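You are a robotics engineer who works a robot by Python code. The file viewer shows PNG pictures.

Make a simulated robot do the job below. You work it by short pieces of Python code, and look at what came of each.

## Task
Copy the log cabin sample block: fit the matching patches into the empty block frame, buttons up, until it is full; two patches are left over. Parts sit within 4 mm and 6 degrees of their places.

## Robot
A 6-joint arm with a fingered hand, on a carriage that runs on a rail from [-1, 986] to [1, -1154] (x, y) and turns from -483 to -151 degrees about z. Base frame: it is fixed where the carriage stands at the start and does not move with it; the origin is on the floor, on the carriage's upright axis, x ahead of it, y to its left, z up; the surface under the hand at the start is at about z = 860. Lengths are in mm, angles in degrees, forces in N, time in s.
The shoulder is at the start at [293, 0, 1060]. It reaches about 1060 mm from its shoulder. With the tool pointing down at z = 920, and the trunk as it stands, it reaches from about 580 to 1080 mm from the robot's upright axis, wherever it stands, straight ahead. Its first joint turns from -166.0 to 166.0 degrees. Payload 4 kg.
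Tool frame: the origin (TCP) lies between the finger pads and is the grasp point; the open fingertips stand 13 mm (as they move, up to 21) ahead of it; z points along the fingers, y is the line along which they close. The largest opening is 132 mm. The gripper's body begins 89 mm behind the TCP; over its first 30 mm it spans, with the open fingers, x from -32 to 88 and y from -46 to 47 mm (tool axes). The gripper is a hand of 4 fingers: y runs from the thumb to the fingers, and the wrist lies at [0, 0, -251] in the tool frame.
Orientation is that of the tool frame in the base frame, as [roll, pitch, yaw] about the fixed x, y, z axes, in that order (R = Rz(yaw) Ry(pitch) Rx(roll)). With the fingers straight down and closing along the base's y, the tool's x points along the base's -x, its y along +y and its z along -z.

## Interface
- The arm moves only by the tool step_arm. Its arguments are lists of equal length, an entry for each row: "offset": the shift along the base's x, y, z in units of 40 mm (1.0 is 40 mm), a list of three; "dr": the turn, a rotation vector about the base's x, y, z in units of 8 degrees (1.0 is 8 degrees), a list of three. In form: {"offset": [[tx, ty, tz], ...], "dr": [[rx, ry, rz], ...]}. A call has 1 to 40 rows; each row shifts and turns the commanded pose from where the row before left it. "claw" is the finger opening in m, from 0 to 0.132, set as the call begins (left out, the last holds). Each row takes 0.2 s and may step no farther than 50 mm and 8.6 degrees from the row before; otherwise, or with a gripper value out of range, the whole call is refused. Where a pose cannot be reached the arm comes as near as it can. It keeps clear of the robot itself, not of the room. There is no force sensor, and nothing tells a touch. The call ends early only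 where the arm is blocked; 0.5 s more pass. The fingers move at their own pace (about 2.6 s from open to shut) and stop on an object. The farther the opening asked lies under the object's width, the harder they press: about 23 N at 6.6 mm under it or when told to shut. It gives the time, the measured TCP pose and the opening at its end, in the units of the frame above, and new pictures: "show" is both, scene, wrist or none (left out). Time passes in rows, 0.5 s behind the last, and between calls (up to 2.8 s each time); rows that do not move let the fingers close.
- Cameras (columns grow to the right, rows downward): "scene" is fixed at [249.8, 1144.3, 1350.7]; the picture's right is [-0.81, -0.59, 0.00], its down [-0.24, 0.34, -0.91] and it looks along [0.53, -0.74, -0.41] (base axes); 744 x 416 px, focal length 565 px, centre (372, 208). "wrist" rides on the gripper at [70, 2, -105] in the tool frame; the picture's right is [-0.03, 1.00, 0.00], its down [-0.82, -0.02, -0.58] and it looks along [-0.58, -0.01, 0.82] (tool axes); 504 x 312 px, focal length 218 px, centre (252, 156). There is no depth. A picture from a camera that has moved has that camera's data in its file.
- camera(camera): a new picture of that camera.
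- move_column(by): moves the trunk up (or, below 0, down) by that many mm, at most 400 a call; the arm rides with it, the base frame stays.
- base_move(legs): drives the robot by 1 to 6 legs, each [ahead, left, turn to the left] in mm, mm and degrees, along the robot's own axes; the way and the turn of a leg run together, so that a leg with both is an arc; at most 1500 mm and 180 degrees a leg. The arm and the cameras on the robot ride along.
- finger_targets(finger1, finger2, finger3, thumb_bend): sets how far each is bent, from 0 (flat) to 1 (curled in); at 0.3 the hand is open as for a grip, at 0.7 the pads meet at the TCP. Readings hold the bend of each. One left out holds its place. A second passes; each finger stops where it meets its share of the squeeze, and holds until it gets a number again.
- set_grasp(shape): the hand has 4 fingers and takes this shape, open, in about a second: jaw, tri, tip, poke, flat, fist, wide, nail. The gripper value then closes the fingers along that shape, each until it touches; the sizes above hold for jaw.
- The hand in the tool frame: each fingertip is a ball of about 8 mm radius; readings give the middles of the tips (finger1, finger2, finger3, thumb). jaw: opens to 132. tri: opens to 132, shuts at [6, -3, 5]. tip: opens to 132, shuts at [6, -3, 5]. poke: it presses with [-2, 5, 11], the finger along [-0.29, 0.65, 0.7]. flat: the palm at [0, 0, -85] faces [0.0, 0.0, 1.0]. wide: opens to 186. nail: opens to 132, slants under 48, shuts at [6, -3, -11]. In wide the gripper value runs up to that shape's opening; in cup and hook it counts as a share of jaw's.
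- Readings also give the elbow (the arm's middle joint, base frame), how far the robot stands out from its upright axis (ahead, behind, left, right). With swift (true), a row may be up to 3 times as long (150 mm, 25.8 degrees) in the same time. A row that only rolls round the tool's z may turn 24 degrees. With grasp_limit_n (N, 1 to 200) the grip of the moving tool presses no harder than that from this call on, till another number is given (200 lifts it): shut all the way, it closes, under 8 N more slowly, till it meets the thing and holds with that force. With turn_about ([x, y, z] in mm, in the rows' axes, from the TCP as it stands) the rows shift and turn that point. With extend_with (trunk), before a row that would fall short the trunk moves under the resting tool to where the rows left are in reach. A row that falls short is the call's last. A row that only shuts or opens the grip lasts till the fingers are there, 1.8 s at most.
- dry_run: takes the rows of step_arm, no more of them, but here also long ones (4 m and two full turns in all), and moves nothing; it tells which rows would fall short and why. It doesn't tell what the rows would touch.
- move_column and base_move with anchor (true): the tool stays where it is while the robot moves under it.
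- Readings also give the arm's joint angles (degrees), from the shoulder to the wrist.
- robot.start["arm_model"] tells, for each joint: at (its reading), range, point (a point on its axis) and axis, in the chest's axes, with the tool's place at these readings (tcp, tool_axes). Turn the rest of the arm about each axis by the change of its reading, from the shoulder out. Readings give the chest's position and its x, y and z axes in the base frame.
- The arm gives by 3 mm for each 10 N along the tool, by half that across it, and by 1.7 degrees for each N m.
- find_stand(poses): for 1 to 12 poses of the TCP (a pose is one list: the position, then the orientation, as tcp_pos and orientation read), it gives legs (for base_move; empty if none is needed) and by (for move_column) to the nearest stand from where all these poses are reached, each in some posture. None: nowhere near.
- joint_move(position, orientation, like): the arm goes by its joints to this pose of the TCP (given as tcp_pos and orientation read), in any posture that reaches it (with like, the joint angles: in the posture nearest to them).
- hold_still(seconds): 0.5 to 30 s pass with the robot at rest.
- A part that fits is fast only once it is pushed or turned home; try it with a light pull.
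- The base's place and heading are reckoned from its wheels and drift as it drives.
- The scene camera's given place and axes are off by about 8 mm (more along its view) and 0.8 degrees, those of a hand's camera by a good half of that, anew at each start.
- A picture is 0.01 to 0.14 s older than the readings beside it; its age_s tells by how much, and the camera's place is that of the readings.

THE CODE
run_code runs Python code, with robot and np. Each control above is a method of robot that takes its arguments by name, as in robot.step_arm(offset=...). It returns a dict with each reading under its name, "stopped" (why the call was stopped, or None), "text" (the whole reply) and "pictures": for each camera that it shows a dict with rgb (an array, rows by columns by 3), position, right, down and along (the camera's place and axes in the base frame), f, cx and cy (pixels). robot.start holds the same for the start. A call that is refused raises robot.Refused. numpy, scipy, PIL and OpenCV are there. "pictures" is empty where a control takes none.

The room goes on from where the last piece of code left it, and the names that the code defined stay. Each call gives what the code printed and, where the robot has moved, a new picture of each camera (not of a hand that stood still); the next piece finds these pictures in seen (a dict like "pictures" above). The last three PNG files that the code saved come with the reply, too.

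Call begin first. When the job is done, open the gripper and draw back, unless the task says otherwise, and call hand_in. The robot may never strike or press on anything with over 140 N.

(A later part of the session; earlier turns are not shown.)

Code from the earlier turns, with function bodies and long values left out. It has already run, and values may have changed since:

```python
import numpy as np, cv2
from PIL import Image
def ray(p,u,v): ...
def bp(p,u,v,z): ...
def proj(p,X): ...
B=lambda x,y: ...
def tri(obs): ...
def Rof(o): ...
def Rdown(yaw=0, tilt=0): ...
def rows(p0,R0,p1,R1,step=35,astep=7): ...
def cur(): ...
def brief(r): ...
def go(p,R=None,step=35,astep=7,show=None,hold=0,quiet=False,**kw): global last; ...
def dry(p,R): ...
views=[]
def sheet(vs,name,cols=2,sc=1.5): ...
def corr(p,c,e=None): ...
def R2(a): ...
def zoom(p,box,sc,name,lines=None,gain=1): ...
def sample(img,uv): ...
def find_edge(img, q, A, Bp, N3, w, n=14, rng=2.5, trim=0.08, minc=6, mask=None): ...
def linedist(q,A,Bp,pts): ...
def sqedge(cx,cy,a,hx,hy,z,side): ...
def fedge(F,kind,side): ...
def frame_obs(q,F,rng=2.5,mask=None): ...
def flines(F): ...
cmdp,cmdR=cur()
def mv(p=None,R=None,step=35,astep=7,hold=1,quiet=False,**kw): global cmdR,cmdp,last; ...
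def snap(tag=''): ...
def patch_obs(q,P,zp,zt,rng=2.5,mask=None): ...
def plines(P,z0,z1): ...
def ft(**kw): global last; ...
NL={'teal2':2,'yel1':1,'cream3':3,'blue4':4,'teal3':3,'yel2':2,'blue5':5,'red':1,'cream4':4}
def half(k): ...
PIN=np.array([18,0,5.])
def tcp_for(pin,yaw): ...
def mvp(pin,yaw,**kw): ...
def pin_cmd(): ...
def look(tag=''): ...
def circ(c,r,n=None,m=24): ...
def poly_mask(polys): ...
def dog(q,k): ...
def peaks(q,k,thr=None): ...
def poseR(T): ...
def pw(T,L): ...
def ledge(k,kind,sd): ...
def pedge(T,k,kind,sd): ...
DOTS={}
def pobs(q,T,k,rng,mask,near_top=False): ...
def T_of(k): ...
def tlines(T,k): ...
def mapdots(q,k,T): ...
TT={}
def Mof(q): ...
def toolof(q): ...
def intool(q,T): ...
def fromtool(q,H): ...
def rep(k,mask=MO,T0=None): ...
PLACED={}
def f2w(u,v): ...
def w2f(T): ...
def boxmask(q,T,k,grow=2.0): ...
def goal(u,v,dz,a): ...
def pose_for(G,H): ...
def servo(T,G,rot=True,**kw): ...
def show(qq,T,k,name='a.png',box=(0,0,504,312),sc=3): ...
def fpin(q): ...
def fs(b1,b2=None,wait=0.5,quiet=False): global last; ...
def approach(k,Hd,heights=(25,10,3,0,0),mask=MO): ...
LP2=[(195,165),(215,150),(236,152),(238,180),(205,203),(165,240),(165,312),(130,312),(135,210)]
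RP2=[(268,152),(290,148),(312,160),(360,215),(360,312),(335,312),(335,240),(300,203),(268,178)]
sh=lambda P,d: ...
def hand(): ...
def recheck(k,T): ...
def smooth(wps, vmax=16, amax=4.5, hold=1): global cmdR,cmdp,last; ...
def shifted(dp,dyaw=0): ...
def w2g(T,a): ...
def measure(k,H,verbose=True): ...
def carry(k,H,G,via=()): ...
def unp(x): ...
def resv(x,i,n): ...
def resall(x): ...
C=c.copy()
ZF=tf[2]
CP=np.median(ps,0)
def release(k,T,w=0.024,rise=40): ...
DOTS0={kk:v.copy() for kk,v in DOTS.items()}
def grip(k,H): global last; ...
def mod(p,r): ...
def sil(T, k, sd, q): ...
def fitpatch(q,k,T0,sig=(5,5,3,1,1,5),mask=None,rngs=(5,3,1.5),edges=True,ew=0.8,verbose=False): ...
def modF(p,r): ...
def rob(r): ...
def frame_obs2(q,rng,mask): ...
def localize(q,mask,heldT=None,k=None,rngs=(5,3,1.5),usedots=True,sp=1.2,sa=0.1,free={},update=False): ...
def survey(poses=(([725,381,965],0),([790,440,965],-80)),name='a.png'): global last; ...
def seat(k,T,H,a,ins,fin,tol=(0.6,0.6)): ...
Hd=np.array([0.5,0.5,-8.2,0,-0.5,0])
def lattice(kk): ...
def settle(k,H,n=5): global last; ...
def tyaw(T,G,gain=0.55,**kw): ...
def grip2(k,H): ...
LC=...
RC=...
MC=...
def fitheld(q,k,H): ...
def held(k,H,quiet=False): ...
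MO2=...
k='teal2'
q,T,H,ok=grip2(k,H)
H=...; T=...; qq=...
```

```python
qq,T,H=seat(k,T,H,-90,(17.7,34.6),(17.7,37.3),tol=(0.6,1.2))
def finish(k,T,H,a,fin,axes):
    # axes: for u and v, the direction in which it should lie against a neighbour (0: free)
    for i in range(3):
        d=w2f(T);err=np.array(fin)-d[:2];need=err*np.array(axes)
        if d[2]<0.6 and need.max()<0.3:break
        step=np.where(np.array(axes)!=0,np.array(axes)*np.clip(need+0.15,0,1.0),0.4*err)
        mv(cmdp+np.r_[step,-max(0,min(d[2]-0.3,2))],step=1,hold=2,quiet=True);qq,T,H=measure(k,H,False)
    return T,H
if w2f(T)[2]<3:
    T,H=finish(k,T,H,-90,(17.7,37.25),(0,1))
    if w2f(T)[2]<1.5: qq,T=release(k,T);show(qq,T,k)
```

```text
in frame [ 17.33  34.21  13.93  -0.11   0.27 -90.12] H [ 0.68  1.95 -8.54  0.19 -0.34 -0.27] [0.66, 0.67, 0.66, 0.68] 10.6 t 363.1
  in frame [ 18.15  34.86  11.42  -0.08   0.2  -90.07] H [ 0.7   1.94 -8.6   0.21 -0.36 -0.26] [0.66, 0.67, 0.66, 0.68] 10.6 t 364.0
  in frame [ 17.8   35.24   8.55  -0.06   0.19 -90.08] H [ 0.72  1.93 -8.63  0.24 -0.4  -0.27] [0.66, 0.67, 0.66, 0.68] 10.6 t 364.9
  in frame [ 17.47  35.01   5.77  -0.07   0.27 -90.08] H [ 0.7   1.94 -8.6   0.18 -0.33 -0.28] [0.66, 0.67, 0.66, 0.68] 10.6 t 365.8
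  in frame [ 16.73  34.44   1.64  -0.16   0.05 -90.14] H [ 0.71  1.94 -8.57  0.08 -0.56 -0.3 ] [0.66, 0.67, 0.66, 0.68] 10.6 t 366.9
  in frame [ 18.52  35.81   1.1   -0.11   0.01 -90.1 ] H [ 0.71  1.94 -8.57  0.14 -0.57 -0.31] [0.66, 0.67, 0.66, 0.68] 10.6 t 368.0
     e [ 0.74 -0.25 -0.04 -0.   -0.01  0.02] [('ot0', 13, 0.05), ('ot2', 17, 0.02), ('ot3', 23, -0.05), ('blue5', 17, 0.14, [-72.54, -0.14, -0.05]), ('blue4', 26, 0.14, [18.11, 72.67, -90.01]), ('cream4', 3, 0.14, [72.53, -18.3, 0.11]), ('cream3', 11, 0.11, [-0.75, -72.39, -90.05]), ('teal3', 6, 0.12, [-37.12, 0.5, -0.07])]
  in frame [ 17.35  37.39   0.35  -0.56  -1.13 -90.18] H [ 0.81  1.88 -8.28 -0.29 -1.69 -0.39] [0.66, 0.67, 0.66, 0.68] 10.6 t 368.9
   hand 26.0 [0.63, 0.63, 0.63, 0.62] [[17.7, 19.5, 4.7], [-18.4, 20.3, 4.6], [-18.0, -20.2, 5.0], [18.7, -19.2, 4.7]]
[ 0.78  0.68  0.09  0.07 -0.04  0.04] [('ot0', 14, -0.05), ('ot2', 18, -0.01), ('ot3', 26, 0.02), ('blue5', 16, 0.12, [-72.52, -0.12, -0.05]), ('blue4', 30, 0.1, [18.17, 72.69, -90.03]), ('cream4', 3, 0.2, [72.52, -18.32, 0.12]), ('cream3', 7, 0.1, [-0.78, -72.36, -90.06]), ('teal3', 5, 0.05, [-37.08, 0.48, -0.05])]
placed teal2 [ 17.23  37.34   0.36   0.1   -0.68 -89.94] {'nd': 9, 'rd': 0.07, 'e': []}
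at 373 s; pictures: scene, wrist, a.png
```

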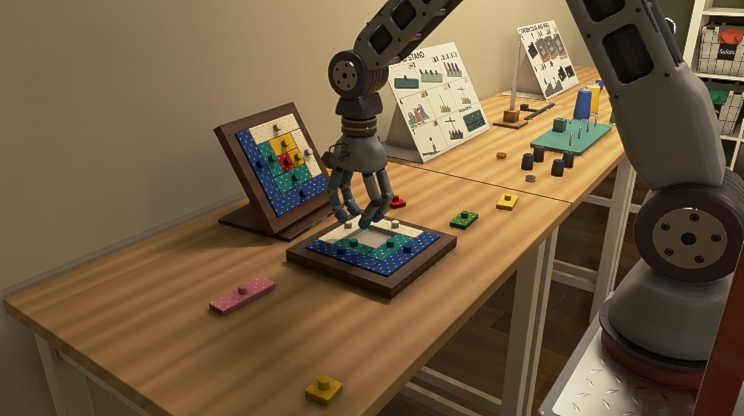

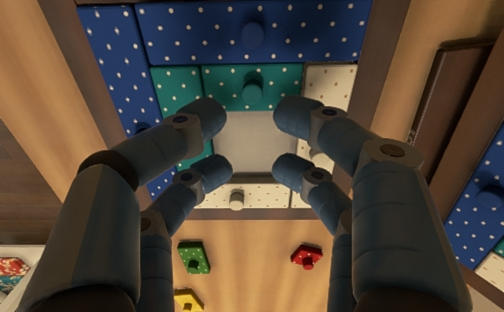

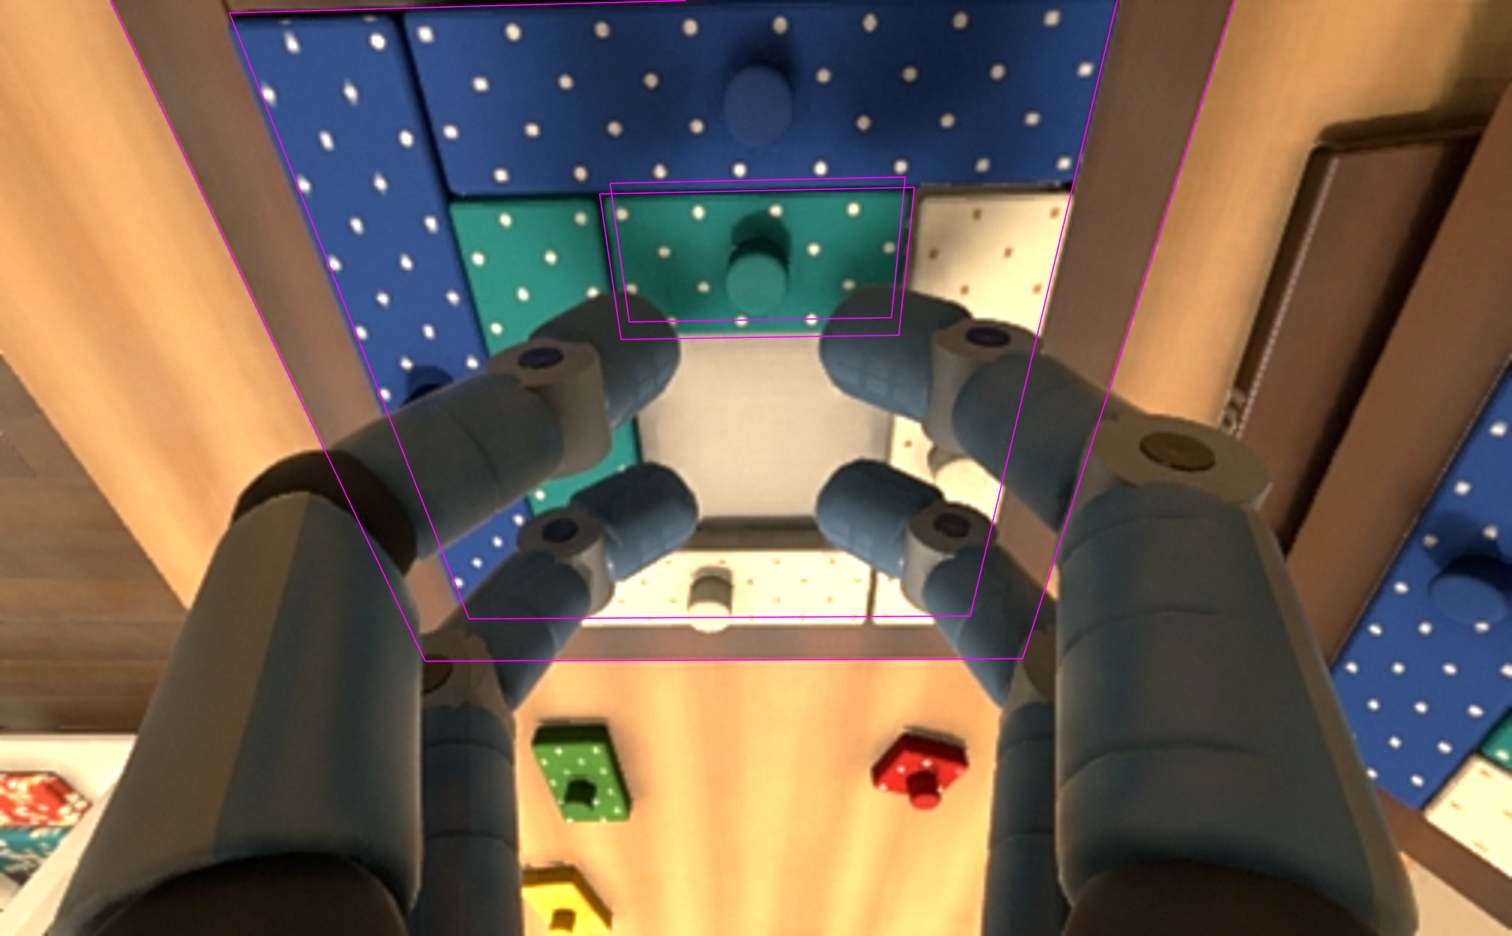

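```python
PLACED[k][2:5]=[ZF,0,0]
q=corr(views[-3],C);p,Rt=toolof(q)
for u,v in[(196,118),(318,111),(196,176),(305,174)]:
    d=Rt.inv().apply(ray(q,u,v));xx=27 if v<150 else -9;t=(xx-CP[0])/d[0];print((CP+t*d).round(1))
BT={kk:w2f(T)[:2] for kk,T in PLACED.items()}
def clear(center,yaw,tilt,btns,w=22,slant=45):
    R=Rdown(yaw,tilt);pin=np.r_[center,8.7];best=1e9
    for xx in(18,-18):
        for sy in(-1,1):
            for s_ in np.linspace(0,25,11):
                P=pin+R.apply(np.array([xx,sy*(w/2+8+s_*np.sin(np.radians(slant))),5-s_*np.cos(np.radians(slant))])-PIN)
                for b in btns:
                    best=min(best,np.hypot(max(0,np.linalg.norm(P[:2]-b)-7.5),max(0,P[2]-12))-8.5)
    return best
y2=np.array([37.1,-17.5]);rd=np.array([-0.5,1.5]);y1=np.array([-0.5,-36.5]);B0=list(BT.values())
for nm,c_,bs in[('yel2',y2,B0),('red before yel1',rd,B0+[y2]),('yel1 last',y1,B0+[y2,rd]),('yel1 before red',y1,B0+[y2]),('red last',rd,B0+[y2,y1])]:
    print(nm)
    for tilt in(0,-15,-25):
        print('  ',tilt,' '.join(f'{yw}:{clear(c_,yw,tilt,bs):.0f}' for yw in range(-255,91,15)))
```

```text
[ 27.  -22.9 -14.7]
[27.  32.1 -9.8]
[ -9.  -29.8 -11.9]
[ -9.   30.  -11.6]
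yel2
   0 -255:-2 -240:4 -225:1 -210:-1 -195:4 -180:9 -165:6 -150:9 -135:9 -120:2 -105:-3 -90:-4 -75:-2 -60:3 -45:-5 -30:-8 -15:-5 0:2 15:-7 30:-8 45:-4 60:2 75:-3 90:-4
   -15 -255:-3 -240:2 -225:4 -210:6 -195:11 -180:16 -165:13 -150:11 -135:7 -120:1 -105:-4 -90:-4 -75:-1 -60:5 -45:-2 -30:-2 -15:-2 0:4 15:-2 30:-2 45:-1 60:4 75:-2 90:-5
   -25 -255:-4 -240:0 -225:7 -210:10 -195:15 -180:19 -165:13 -150:10 -135:6 -120:-1 -105:-5 -90:-4 -75:-0 -60:5 -45:3 -30:3 -15:4 0:8 15:4 30:3 45:4 60:4 75:-1 90:-5
red before yel1
   0 -255:-8 -240:0 -225:-4 -210:-8 -195:-7 -180:2 -165:-5 -150:-8 -135:-6 -120:0 -105:-1 -90:-4 -75:-5 -60:-8 -45:-8 -30:-1 -15:-4 0:-8 15:-8 30:-8 45:-8 60:0 75:-4 90:-8
   -15 -255:-2 -240:4 -225:-1 -210:-2 -195:-2 -180:3 -165:-2 -150:-2 -135:-2 -120:0 -105:0 -90:-4 -75:-3 -60:-2 -45:-2 -30:-2 -15:-1 0:-2 15:-2 30:-2 45:-2 60:1 75:-2 90:-4
   -25 -255:-0 -240:5 -225:4 -210:-1 -195:-2 -180:1 -165:4 -150:3 -135:0 -120:-0 -105:1 -90:-4 -75:-4 -60:-0 -45:-1 -30:-2 -15:1 0:3 15:4 30:3 45:3 60:1 75:-3 90:-4
yel1 last
   0 -255:-7 -240:-8 -225:-6 -210:-1 -195:-6 -180:-4 -165:-2 -150:3 -135:-5 -120:-8 -105:-6 -90:3 -75:-6 -60:-8 -45:-5 -30:1 -15:-8 0:-8 15:-4 30:2 45:-8 60:-8 75:-7 90:-4
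   -15 -255:-2 -240:-2 -225:-1 -210:1 -195:-3 -180:-4 -165:-2 -150:3 -135:-1 -120:-2 -105:-2 -90:4 -75:-2 -60:-2 -45:-1 -30:3 -15:-2 0:-4 15:-3 30:2 45:-2 60:-2 75:-2 90:3
   -25 -255:3 -240:-0 -225:0 -210:-0 -195:-4 -180:-4 -165:-3 -150:1 -135:4 -120:3 -105:4 -90:2 -75:-1 -60:1 -45:4 -30:1 -15:-3 0:-4 15:-4 30:0 45:4 60:3 75:4 90:7
yel1 before red
   0 -255:-6 -240:-1 -225:3 -210:-1 -195:-6 -180:-4 -165:-2 -150:3 -135:-5 -120:-8 -105:-6 -90:3 -75:-6 -60:-8 -45:-5 -30:1 -15:-8 0:-8 15:-4 30:2 45:-8 60:-8 75:-5 90:-4
   -15 -255:-1 -240:0 -225:2 -210:1 -195:-3 -180:-4 -165:-1 -150:5 -135:-1 -120:-2 -105:-2 -90:4 -75:-2 -60:-2 -45:-1 -30:4 -15:-2 0:-4 15:-3 30:2 45:-2 60:-2 75:0 90:3
   -25 -255:3 -240:-0 -225:0 -210:-0 -195:-4 -180:-4 -165:-0 -150:5 -135:4 -120:3 -105:4 -90:2 -75:-1 -60:1 -45:4 -30:5 -15:-1 0:-4 15:-4 30:0 45:4 60:3 75:5 90:7
red last
   0 -255:-8 -240:0 -225:-4 -210:-8 -195:-7 -180:-3 -165:-5 -150:-8 -135:-6 -120:-8 -105:-7 -90:-4 -75:-7 -60:-8 -45:-8 -30:-1 -15:-4 0:-8 15:-8 30:-8 45:-8 60:0 75:-4 90:-8
   -15 -255:-2 -240:4 -225:-1 -210:-2 -195:-2 -180:-3 -165:-2 -150:-2 -135:-2 -120:-2 -105:-2 -90:-4 -75:-3 -60:-2 -45:-2 -30:-2 -15:-1 0:-3 15:-2 30:-2 45:-2 60:1 75:-2 90:-4
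   -25 -255:-0 -240:5 -225:4 -210:-1 -195:-3 -180:-3 -165:1 -150:3 -135:0 -120:-0 -105:1 -90:-4 -75:-4 -60:-0 -45:-1 -30:-2 -15:1 0:-3 15:-3 30:1 45:3 60:1 75:-3 90:-4
at 373 s; pictures: none, as the robot has not moved
```

```python
def clear(center,yaw,tilt,btns,w=22,dz=0):
    R=Rdown(yaw,tilt);pin=np.r_[center,8.7+dz];S=np.linspace(0,25,11)*0.7071;P=[]
    for xx,ws in((18,(w,)),(-18,(0,11,w))):
        for ww in ws:
            for sy in(-1,1): P.append(np.c_[0*S+xx,sy*(ww/2+8+S),5-S])
    P=pin+R.apply(np.vstack(P)-PIN)
    return min((np.hypot(np.maximum(0,np.linalg.norm(P[:,:2]-b,axis=1)-7.5),np.maximum(0,P[:,2]-12))-8.5).min() for b in btns)
for nm,c_,bs in[('yel2 first',y2,B0),('yel2 last',y2,B0+[rd,y1]),('yel2 after red',y2,B0+[rd]),('red first',rd,B0),('red after yel1',rd,B0+[y1]),('red after yel2',rd,B0+[y2]),('yel1 first',y1,B0),('yel1 after red',y1,B0+[rd]),('yel1 last',y1,B0+[y2,rd])]:
    print(nm)
    for tilt in(0,-15,-28):
        sc=[(yw,clear(c_,yw,tilt,bs)) for yw in range(-255,76,15)]
        print('  ',tilt,' '.join(f'{yw}:{v:.1f}' for yw,v in sc if v>1.5))
```

```text
yel2 first
   0 -240:3.5 -195:4.4 -180:9.2 -165:6.0 -150:8.6 -135:8.5 -120:2.3 -60:2.7 60:2.0
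   -15 -240:1.8 -225:4.4 -210:5.9 -195:10.7 -180:16.0 -165:12.6 -150:11.1 -135:7.0 -60:4.8 60:3.6
   -28 -225:6.5 -210:11.8 -195:16.0 -180:19.8 -165:13.1 -150:9.7 -135:5.1 -60:5.5 -45:5.1 -30:5.1 -15:5.1 0:5.1 15:5.1 30:5.1 45:5.3 60:4.5
yel2 last
   0 
   -15 
   -28 -225:5.1 -210:5.7 -195:5.2 -180:5.1 -165:5.2 -150:5.7 -135:5.1 -30:4.2 -15:5.1 0:5.1 15:5.1 30:4.2
yel2 after red
   0 -135:3.3 -60:2.7
   -15 -150:4.7 -135:4.7 -60:4.8
   -28 -225:5.1 -210:5.7 -195:5.2 -180:5.1 -165:5.2 -150:9.0 -135:5.1 -60:5.5 -45:5.1 -30:5.1 -15:5.1 0:5.1 15:5.1 30:4.2
red first
   0 -120:2.3 -60:3.1 -45:1.9 0:4.7
   -15 -240:4.1 -120:4.8 0:6.3
   -28 -240:5.4 -225:4.3 -165:5.1 -150:5.1 -135:5.1 -120:6.6 -15:1.6 0:7.3 15:5.9 30:5.1 45:5.1
red after yel1
   0 
   -15 -240:4.1
   -28 -240:5.4 -225:4.3 -150:5.1 -135:5.1 -120:5.1 45:5.1
red after yel2
   0 
   -15 -240:4.1
   -28 -240:5.4 -225:4.3 -165:5.1 -150:4.2 -15:1.6 0:5.1 15:5.2 30:5.1 45:5.1
yel1 first
   0 -225:1.8 -150:3.2 -30:3.0 30:3.3 45:7.2 60:9.5 75:4.4
   -15 -240:1.6 -225:4.4 -150:4.7 -30:4.4 30:1.6 45:7.2 60:11.3 75:9.4
   -28 -255:7.1 -240:9.0 -225:5.9 -150:5.4 -135:5.2 -120:5.1 -105:5.1 -90:5.2 -75:5.1 -60:5.1 -45:5.2 -30:5.2 45:6.2 60:12.6 75:14.1
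yel1 after red
   0 -150:3.2 -30:3.0 30:3.0
   -15 -150:2.8 -30:2.8 30:1.6
   -28 -255:5.1 -240:5.1 -225:5.2 -135:5.2 -120:5.1 -105:5.1 -90:5.2 -75:5.1 -60:5.1 -45:5.2 45:5.2 60:5.1 75:5.1
yel1 last
   0 -150:3.2
   -15 -150:2.8 -30:2.8
   -28 -255:3.4 -135:5.2 -120:5.1 -105:5.1 -90:1.9 -45:5.2 45:5.1 60:5.1 75:5.1
at 373 s; pictures: none, as the robot has not moved
```

```python
a=zoom(views[1],(170,235,260,312),11,None,None,1.5);Image.fromarray(a).rotate(180).save('b.png')
k='red'
DOTS['red']=lattice('red');print(DOTS['red'].round(1).tolist(),DOTS0['red'].round(1).tolist())
mv(cmdp+[0,0,10],claw=0.028,hold=0,quiet=True)
smooth([tcp_for([860,175,940],-25)],vmax=35,amax=7,hold=1)
q,T,H=approach(k,Hd,heights=(40,10,3,0),mask=MO2);TT[k]=T
zoom(q,(170,55,340,160),8,'a.png',tlines(T,k),1.4);hand()
```

```text
[[-13.3, -13.3, 0.0], [-13.3, 4.4, 0.0], [-4.4, 13.3, 0.0], [4.4, -13.3, 0.0], [13.3, -4.4, 0.0], [13.3, 13.3, 0.0]] [[-12.9, -12.9, -0.0], [-12.8, 4.9, -0.0], [4.9, -12.9, 0.0], [-3.8, 13.8, -0.0], [13.9, -4.0, 0.0], [13.9, 13.7, 0.0]]
  rel [  0.96   1.23 -48.58  -0.12  -1.1    0.28] 5 0.06
  rel [  0.03   1.37 -17.3    0.19  -0.6   -0.17] 5 0.07
  rel [  0.72   0.98 -10.72   0.12  -0.66  -0.21] 4 0.07
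  rel [ 0.19  0.16 -8.67  0.12 -0.83 -0.18] 4 0.04
   hand 29.5 [0.62, 0.62, 0.62, 0.61] [[17.6, 21.6, 4.8], [-18.0, 22.4, 5.4], [-18.0, -22.2, 4.8], [18.9, -22.1, 5.0]]
at 380 s; pictures: scene, wrist, b.png, a.png
```

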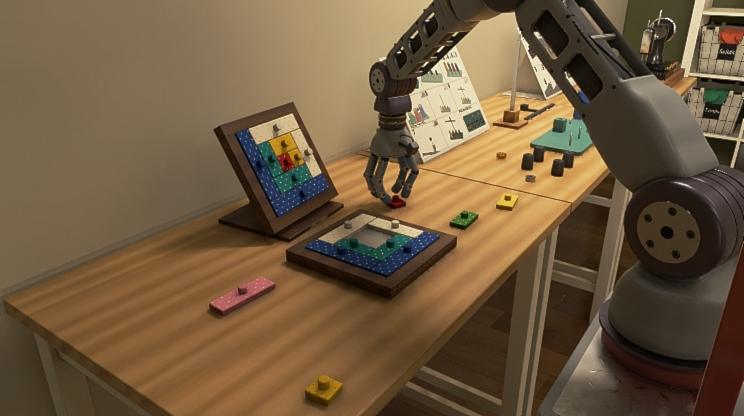

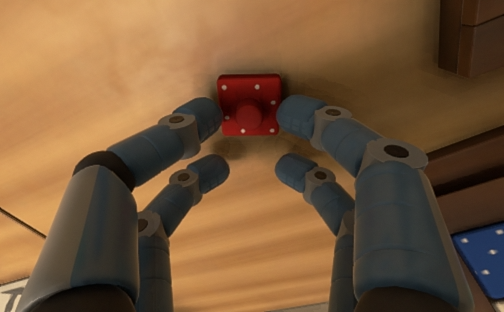

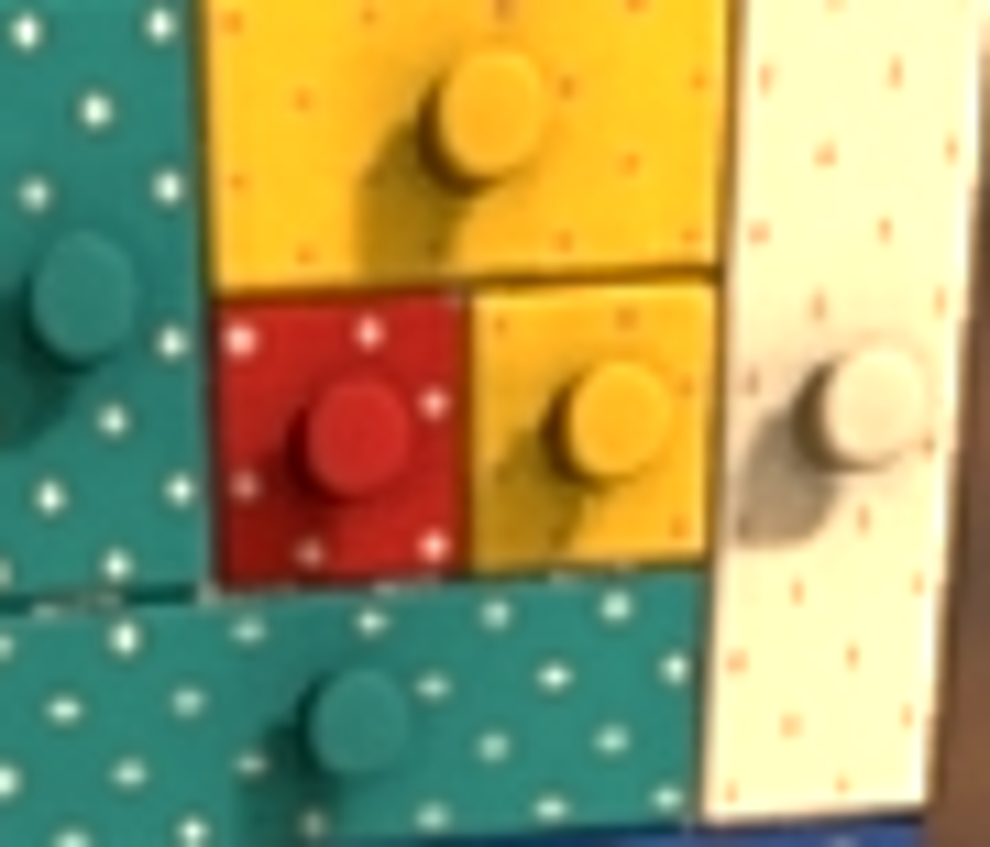

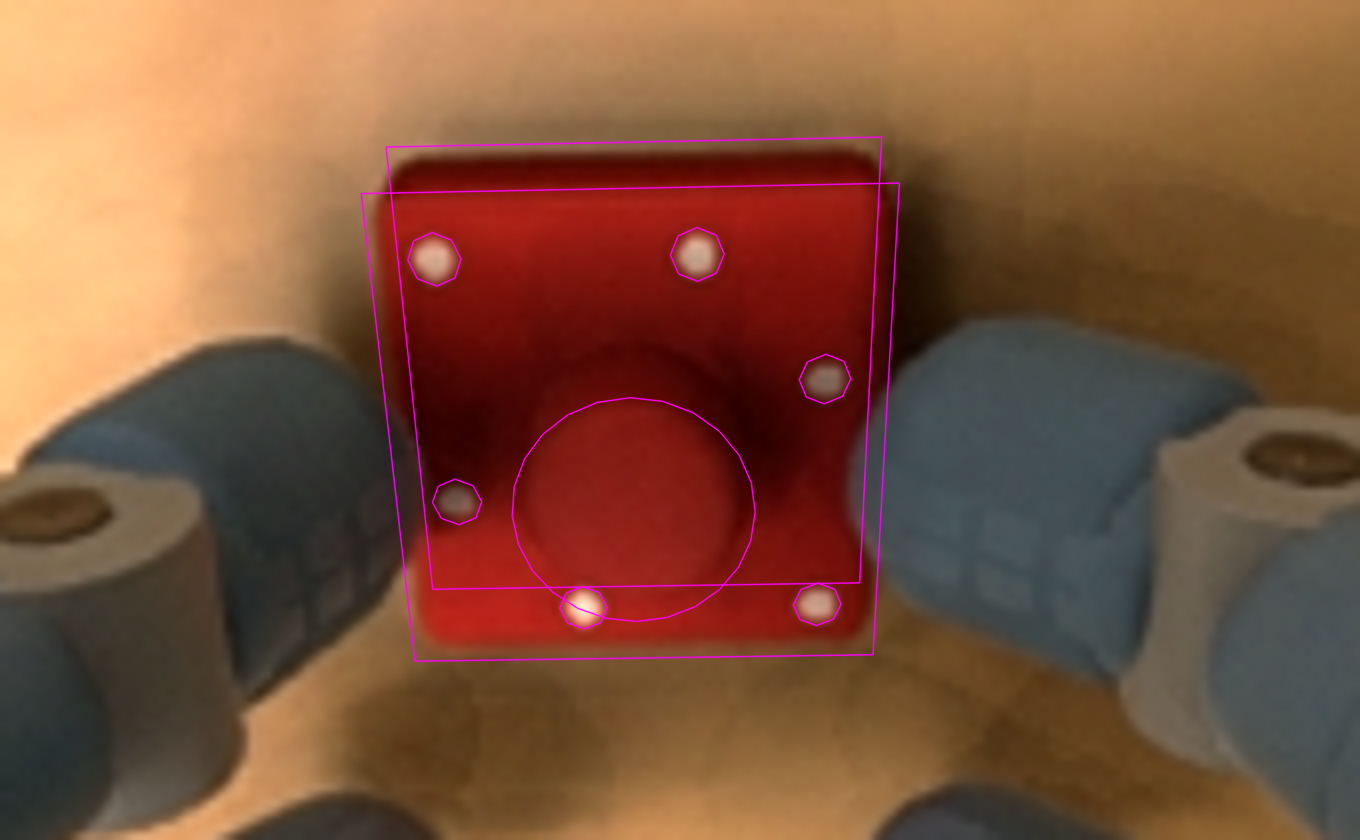

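```python
mv(cmdp+[-0.2,-0.3,-0.5],step=1,hold=2,quiet=True)
q=look(k);T,inf=fitpatch(q,k,fromtool(q,H),mask=MO2,sig=(3,3,3,.6,.6,3),rngs=(3,1.5));H=intool(q,T);print(H.round(2),inf)
def fitheld(q,k,H):
    T0=fromtool(q,H);n=NL[k]
    T,inf=fitpatch(q,k,T0,mask=MC,sig=(2,2,1.0,2,2,2),rngs=(5,3,1.5),edges=False)
    if n<3 or inf['nd']<7: T,inf=fitpatch(q,k,T,mask=MC,sig=(2,2,1.0,2,2,3),rngs=(1.5,1.5),edges=True)
    return T,inf
q,T,H,ok=grip2(k,H);print(ok)
zoom(q,(170,55,340,160),8,'a.png',tlines(T,k),1.4);
```

```text
[ 0.81 -0.1  -8.26  0.   -1.13 -0.2 ] {'nd': 4, 'rd': 0.05, 'e': [(0, 8, 0.05), (1, 3, -0.31), (2, 8, -0.05)]}
  held [ 1.29  1.4  -8.15  0.89 -1.14 -0.51] 4 0.11 [0.66, 0.69, 0.69, 0.67] 10.6
  held [ 1.15  1.5  -8.45  1.52 -0.77 -0.54] 4 0.12 [0.66, 0.67, 0.68, 0.67] 9.4
  held [ 1.14  1.5  -8.46  1.59 -0.78 -0.52] 4 0.12 [0.66, 0.67, 0.68, 0.67] 9.4
   hand 9.4 [0.66, 0.67, 0.68, 0.67] [[18.6, 15.5, 6.5], [-17.4, 13.4, 4.7], [-17.3, -11.9, 5.1], [18.9, -13.1, 6.3]]
True
at 388 s; pictures: scene, wrist, a.png
```

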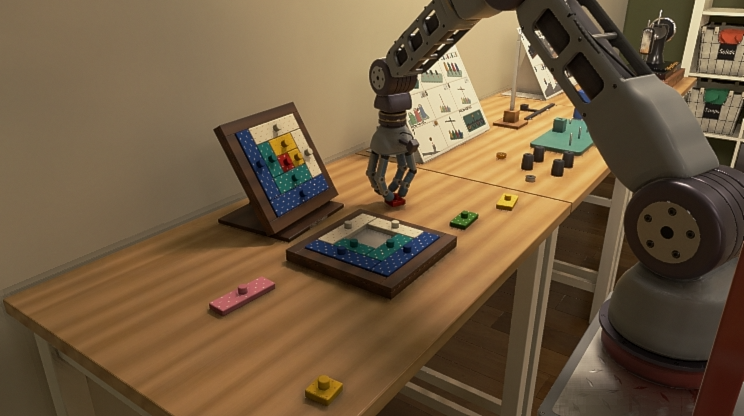

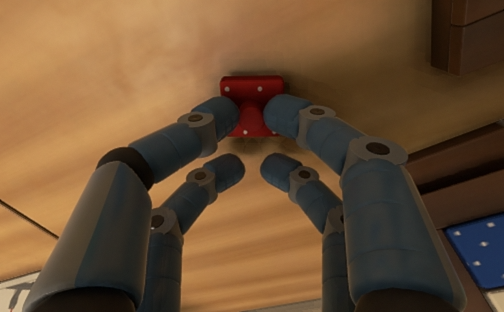

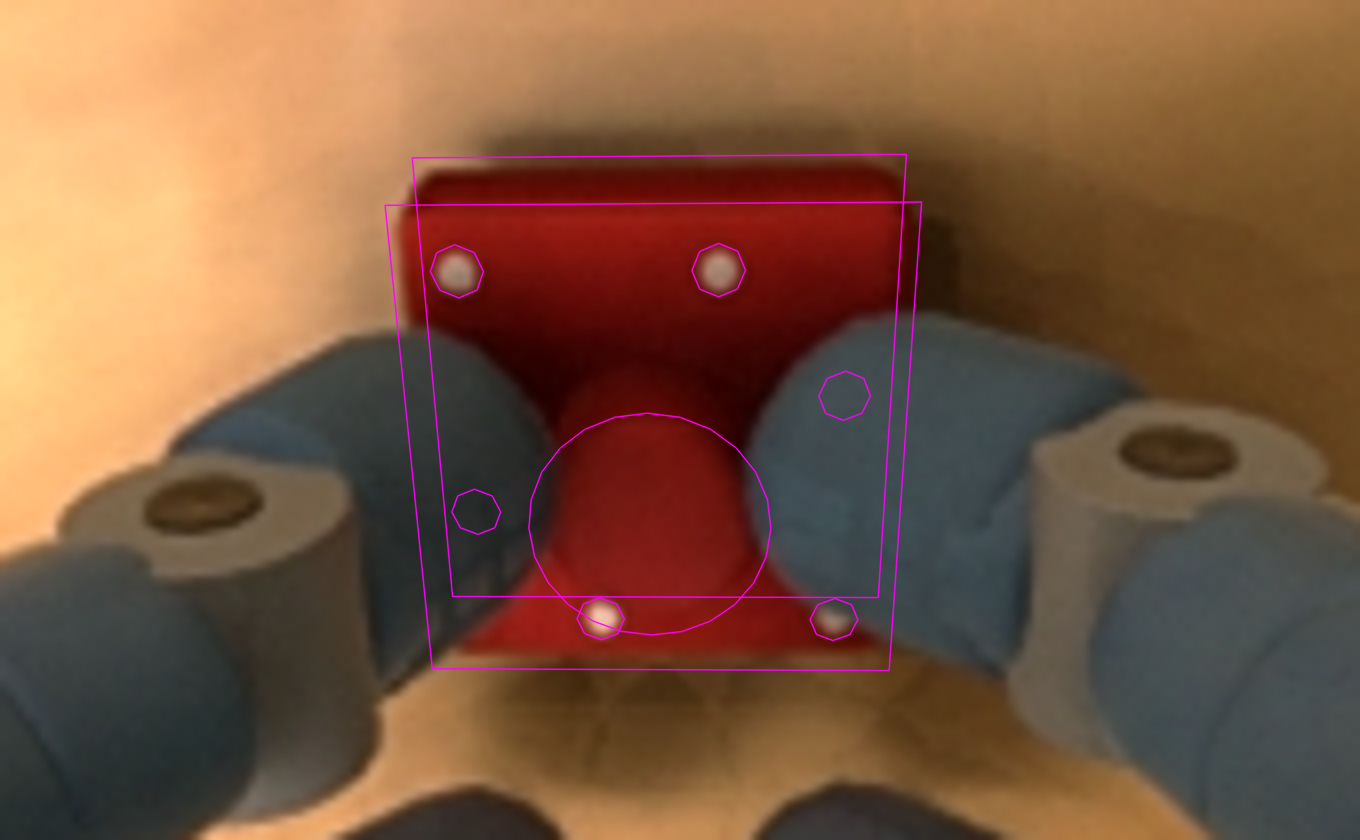

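```python
carry(k,H,goal(1.5,-1.5,30,0));qq,T,H=measure(k,H)
servo(T,goal(1.5,-1.5,16,0),step=5,astep=1.5);qq,T,H=measure(k,H,False)
qq,T,H=seat(k,T,H,0,(1.2,-1.2),(-1.4,1.5),tol=(1.2,1.2))
```

```text
in frame [ 1.84 -2.26 30.29  0.35  0.6  -0.13] H [ 1.33  1.54 -8.75  2.02 -0.24 -0.39] [0.66, 0.67, 0.68, 0.67] 9.4 t 394.1
     e [-0.49  0.63 -0.3  -0.06  0.   -0.02] [('ot0', 9, -0.0), ('ot1', 17, 0.03), ('ot3', 17, -0.07), ('blue4', 13, 0.11, [18.15, 72.68, -89.99]), ('cream3', 16, 0.09, [-0.79, -72.3, -90.05]), ('teal3', 18, 0.09, [-37.04, 0.49, -0.04]), ('teal2', 5, 0.1, [17.15, 37.23, -89.94])]
  in frame [ 0.78 -2.72 15.47  0.05  0.25 -0.17] H [ 1.36  1.53 -8.78  2.05 -0.33 -0.43] [0.66, 0.67, 0.68, 0.67] 9.4 t 395.2
  in frame [ 0.99 -1.33 14.5   0.    0.3  -0.18] H [ 1.34  1.53 -8.74  2.04 -0.27 -0.43] [0.66, 0.67, 0.68, 0.67] 9.4 t 395.9
  in frame [ 0.98 -1.35 11.3  -0.13  0.26 -0.16] H [ 1.34  1.54 -8.74  1.9  -0.32 -0.42] [0.66, 0.67, 0.68, 0.67] 9.4 t 396.8
  in frame [ 1.93 -0.91  9.1  -0.1   0.22  0.35] H [ 1.34  1.54 -8.76  1.91 -0.34 -0.42] [0.66, 0.67, 0.68, 0.67] 9.4 t 397.7
  in frame [ 1.31 -1.21  4.6  -0.21  0.23  0.28] H [ 1.34  1.53 -8.76  1.78 -0.37 -0.45] [0.66, 0.67, 0.68, 0.67] 9.4 t 398.8
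  in frame [ 1.47 -1.01  2.27 -0.27  0.21 -0.21] H [ 1.36  1.53 -8.79  1.75 -0.32 -0.47] [0.66, 0.67, 0.68, 0.67] 9.4 t 399.7
  in frame [-0.12  1.46 -0.71  0.68 -1.81 -0.1 ] H [ 1.91  1.66 -9.61  2.69 -2.33 -0.43] [0.66, 0.67, 0.68, 0.67] 9.4 t 401.0
     e [ 0.47 -0.7  -0.23 -0.12  0.02 -0.03] [('ot0', 17, 0.11), ('ot1', 16, 0.01), ('ot3', 17, -0.14), ('blue4', 12, 0.13, [18.17, 72.61, -89.98]), ('cream4', 5, 0.16, [72.47, -18.4, 0.13]), ('cream3', 14, 0.08, [-0.81, -72.32, -90.05]), ('teal3', 18, 0.1, [-37.06, 0.45, -0.03]), ('teal2', 2, 0.09, [17.1, 37.24, -89.93])]
at 401 s; pictures: scene, wrist, a.png
```

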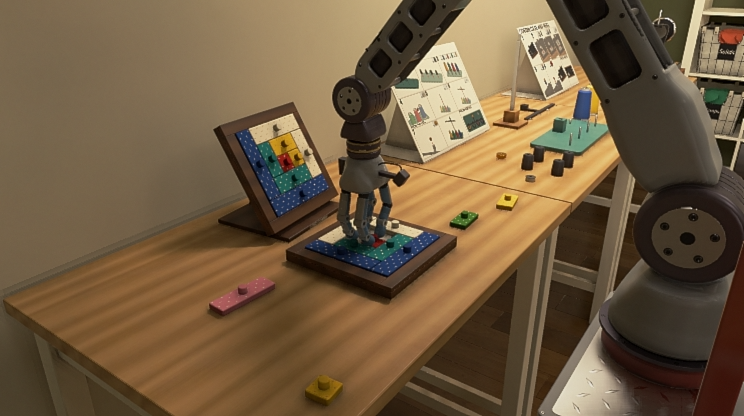

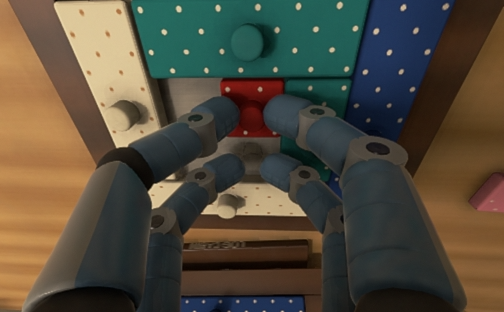

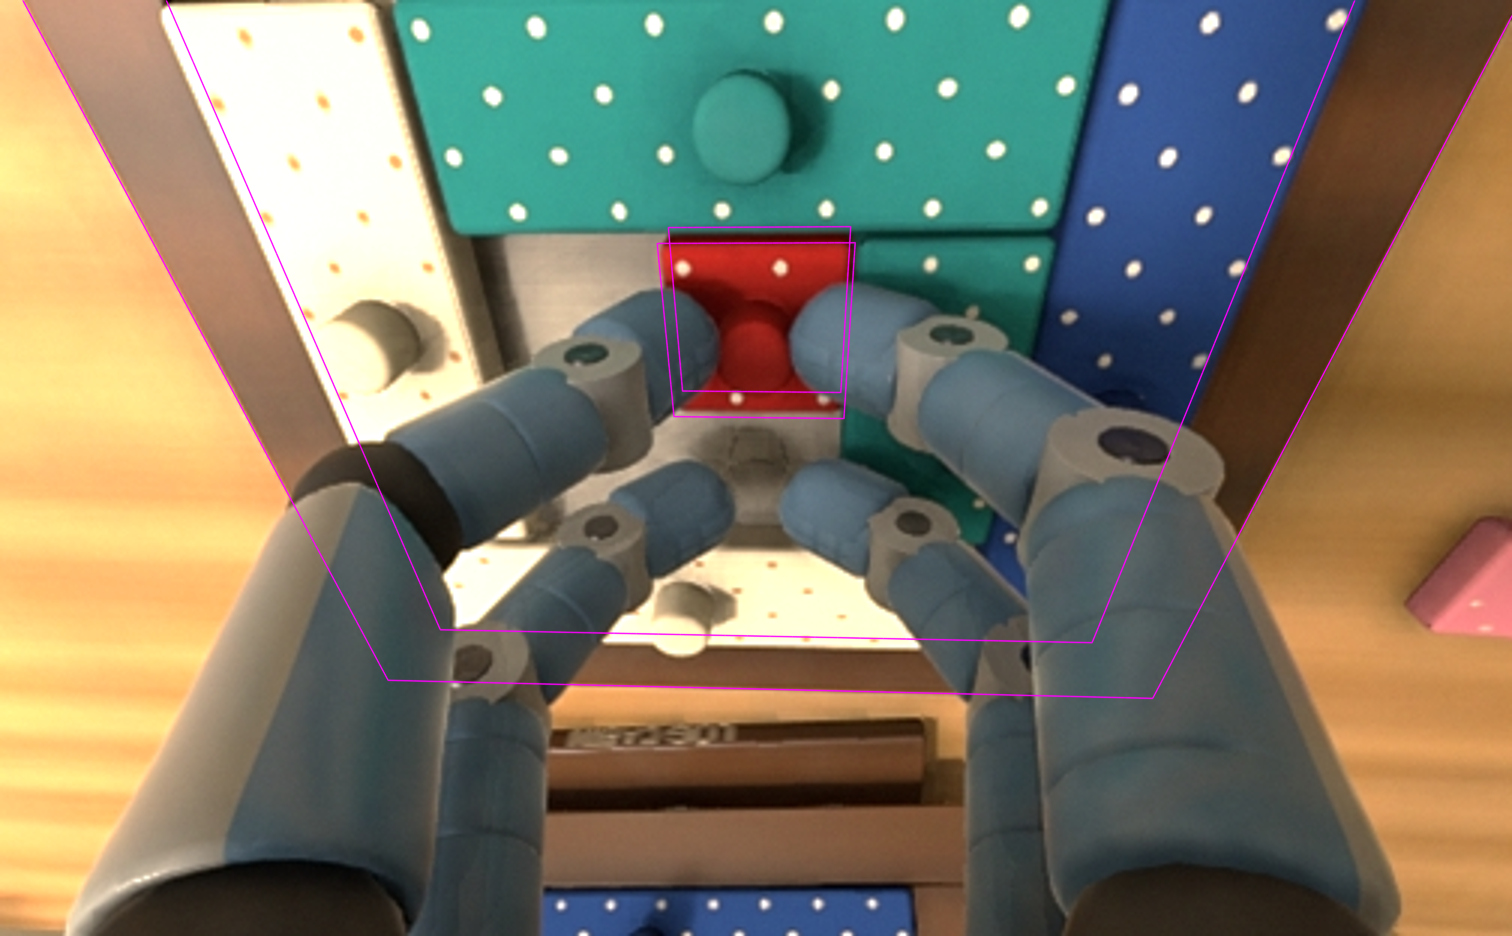

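```python
def fitheld(q,k,H):
    T0=fromtool(q,H);n=NL[k]
    T,inf=fitpatch(q,k,T0,mask=MC,sig=(2,2,0.6 if n<3 else 1.5,2,2,2),rngs=(5,3,1.5),edges=False)
    return T,inf
H=np.array([1.36,1.53,-8.79,1.75,-0.32,-0.47]);qq,T,H=measure(k,H,False)
T,H=finish(k,T,H,0,(-1.4,1.5),(-1,0))
if w2f(T)[2]<1.5: qq,T=release(k,T,w=0.022);show(qq,T,k)
```

```text
in frame [-0.48  1.5   0.16  0.48 -0.55 -0.24] H [ 1.53  1.68 -8.75  2.48 -1.07 -0.54] [0.66, 0.67, 0.68, 0.67] 9.4 t 401.0
  in frame [-1.29  0.86  0.24  0.41 -0.58 -0.12] H [ 1.55  1.65 -8.75  2.44 -1.11 -0.41] [0.66, 0.67, 0.68, 0.67] 9.4 t 401.9
   hand 20.8 [0.63, 0.64, 0.64, 0.64] [[17.7, 18.6, 5.8], [-18.1, 19.3, 5.5], [-17.2, -19.8, 5.8], [18.8, -17.8, 6.4]]
[ 1.18  0.26  0.11 -0.13 -0.03  0.05] [('ot0', 15, -0.11), ('ot1', 16, 0.02), ('ot3', 16, -0.14), ('blue4', 14, 0.08, [18.14, 72.64, -90.01]), ('cream4', 3, 0.21, [72.54, -18.36, 0.13]), ('cream3', 13, 0.11, [-0.78, -72.31, -90.04]), ('teal3', 22, 0.07, [-37.07, 0.45, -0.05]), ('teal2', 6, 0.14, [17.14, 37.17, -89.98])]
placed red [-1.26  0.89  0.06  0.36 -0.22 -0.23] {'nd': 5, 'rd': 0.06, 'e': []}
at 406 s; pictures: scene, wrist, a.png
```

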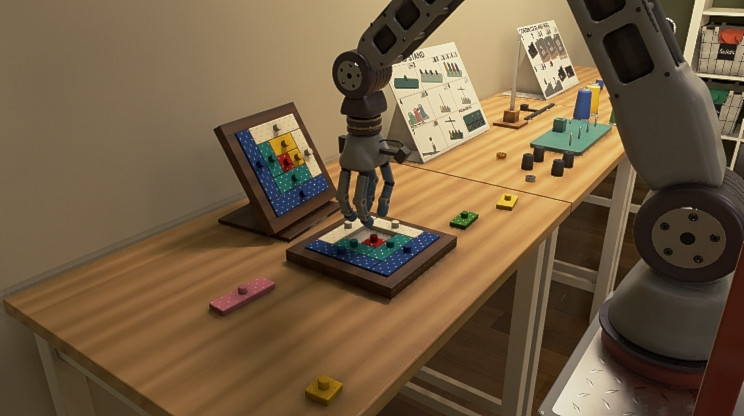

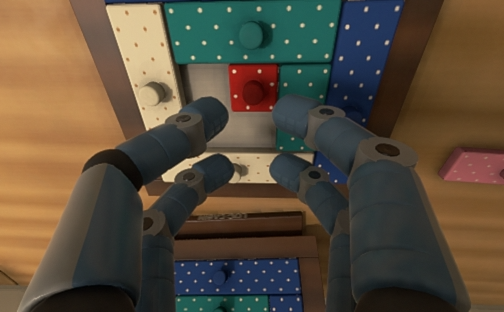

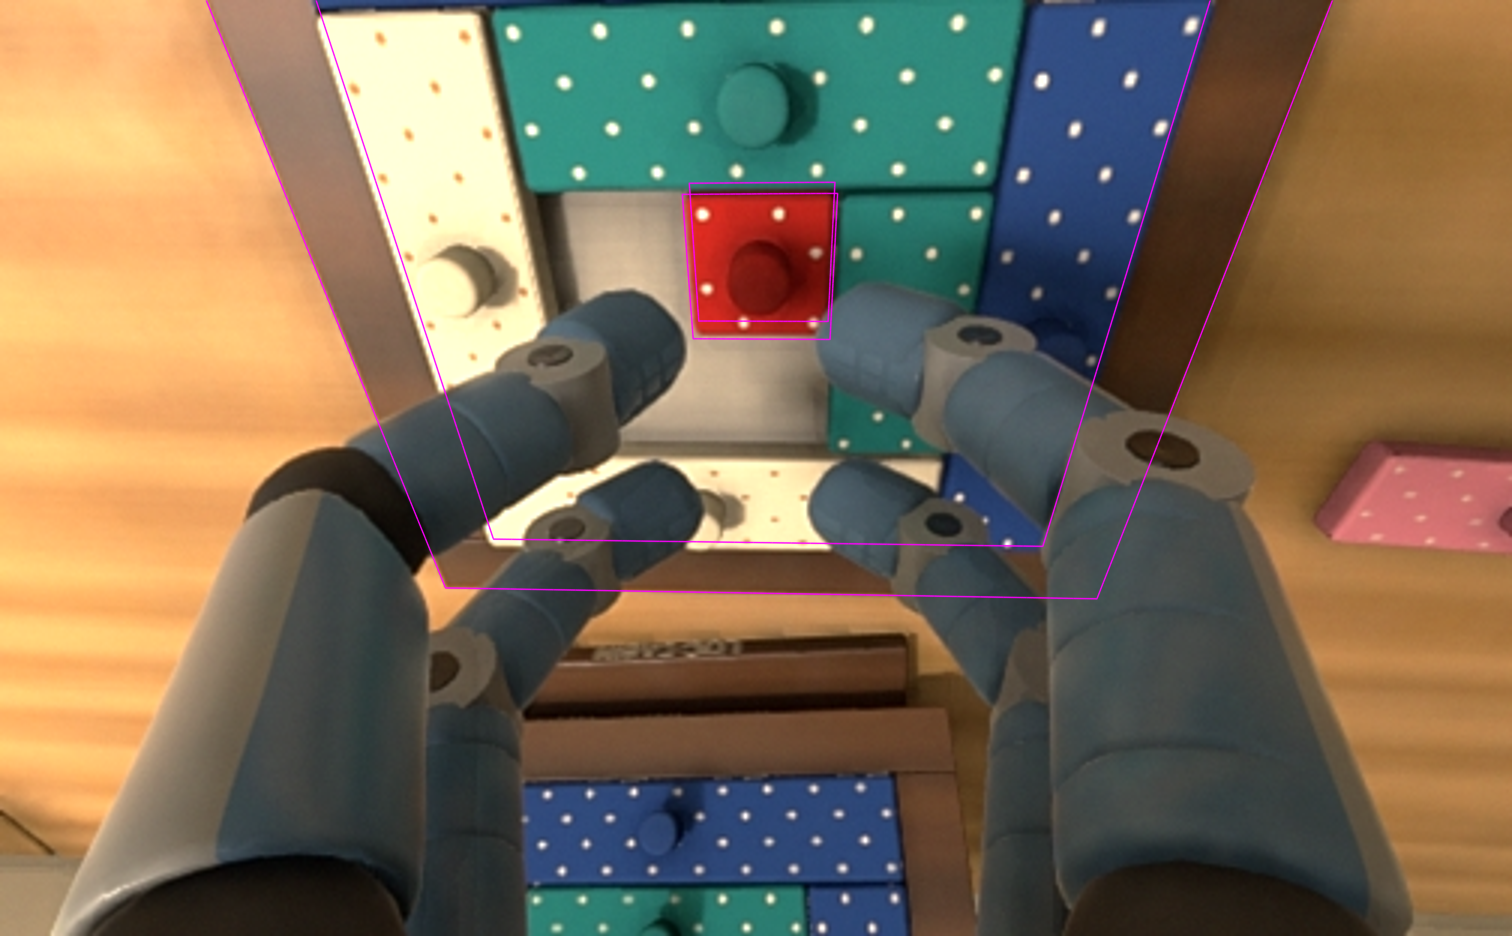

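```python
PLACED[k][2:5]=[ZF,0,0]
B1=[w2f(T)[:2] for T in PLACED.values()]
for tilt in(0,-6):
    for yw in(-38,-34,-30,-26,26,30,34,38):
        print(tilt,yw,[round(clear(np.array([u,-35.7]),yw,tilt,B1,w=w),1) for u in(2,-1.3) for w in(14,22)])
```

```text
0 -38 [np.float64(2.4), np.float64(1.0), np.float64(-0.5), np.float64(-2.0)]
0 -34 [np.float64(4.7), np.float64(3.3), np.float64(1.7), np.float64(0.3)]
0 -30 [np.float64(3.7), np.float64(2.1), np.float64(4.1), np.float64(2.7)]
0 -26 [np.float64(2.5), np.float64(0.6), np.float64(3.7), np.float64(2.1)]
0 26 [np.float64(2.3), np.float64(0.3), np.float64(3.5), np.float64(1.8)]
0 30 [np.float64(3.5), np.float64(1.8), np.float64(4.6), np.float64(3.2)]
0 34 [np.float64(4.8), np.float64(3.4), np.float64(2.2), np.float64(0.8)]
0 38 [np.float64(2.9), np.float64(1.5), np.float64(-0.1), np.float64(-1.5)]
-6 -38 [np.float64(3.5), np.float64(1.8), np.float64(0.7), np.float64(-1.1)]
-6 -34 [np.float64(5.6), np.float64(4.0), np.float64(2.8), np.float64(1.2)]
-6 -30 [np.float64(4.4), np.float64(2.7), np.float64(4.3), np.float64(3.0)]
-6 -26 [np.float64(3.2), np.float64(1.2), np.float64(3.0), np.float64(1.4)]
-6 26 [np.float64(2.9), np.float64(0.9), np.float64(2.7), np.float64(1.1)]
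-6 30 [np.float64(4.2), np.float64(2.4), np.float64(4.0), np.float64(2.7)]
-6 34 [np.float64(5.6), np.float64(4.0), np.float64(3.3), np.float64(1.7)]
-6 38 [np.float64(4.0), np.float64(2.3), np.float64(1.2), np.float64(-0.6)]
at 406 s; pictures: none, as the robot has not moved
```

```python
k='yel1'
DOTS['yel1']=lattice('red');TT['yel1'][5]-=90;print(TT[k].round(1))
mv(cmdp+[0,0,10],claw=0.028,hold=0,quiet=True)
smooth([tcp_for([625,710,940],-50)],vmax=35,amax=7,hold=1)
q,T,H=approach(k,np.array([0.5,0.6,-8.1,0,0,-31]),heights=(40,10,3,0),mask=MO2);TT[k]=T
zoom(q,(170,55,340,160),8,'a.png',tlines(T,k),1.4);hand()
```

```text
[618.8 718.9 873.4   0.    0.  -84.5]
  rel [ -0.36   1.52 -50.58   0.04  -0.21 -31.13] 6 0.08
  rel [ -0.11   1.51 -17.12  -0.13  -0.03 -31.21] 5 0.09
  rel [  0.97   0.1  -10.73   0.24  -0.04 -31.14] 4 0.06
  rel [ -0.09   0.03  -7.74  -0.15  -0.22 -31.26] 4 0.06
   hand 27.0 [0.62, 0.62, 0.62, 0.62] [[18.3, 22.2, 5.1], [-18.1, 22.2, 4.9], [-17.6, -21.8, 4.9], [19.6, -21.6, 5.2]]
at 413 s; pictures: scene, wrist, a.png
```

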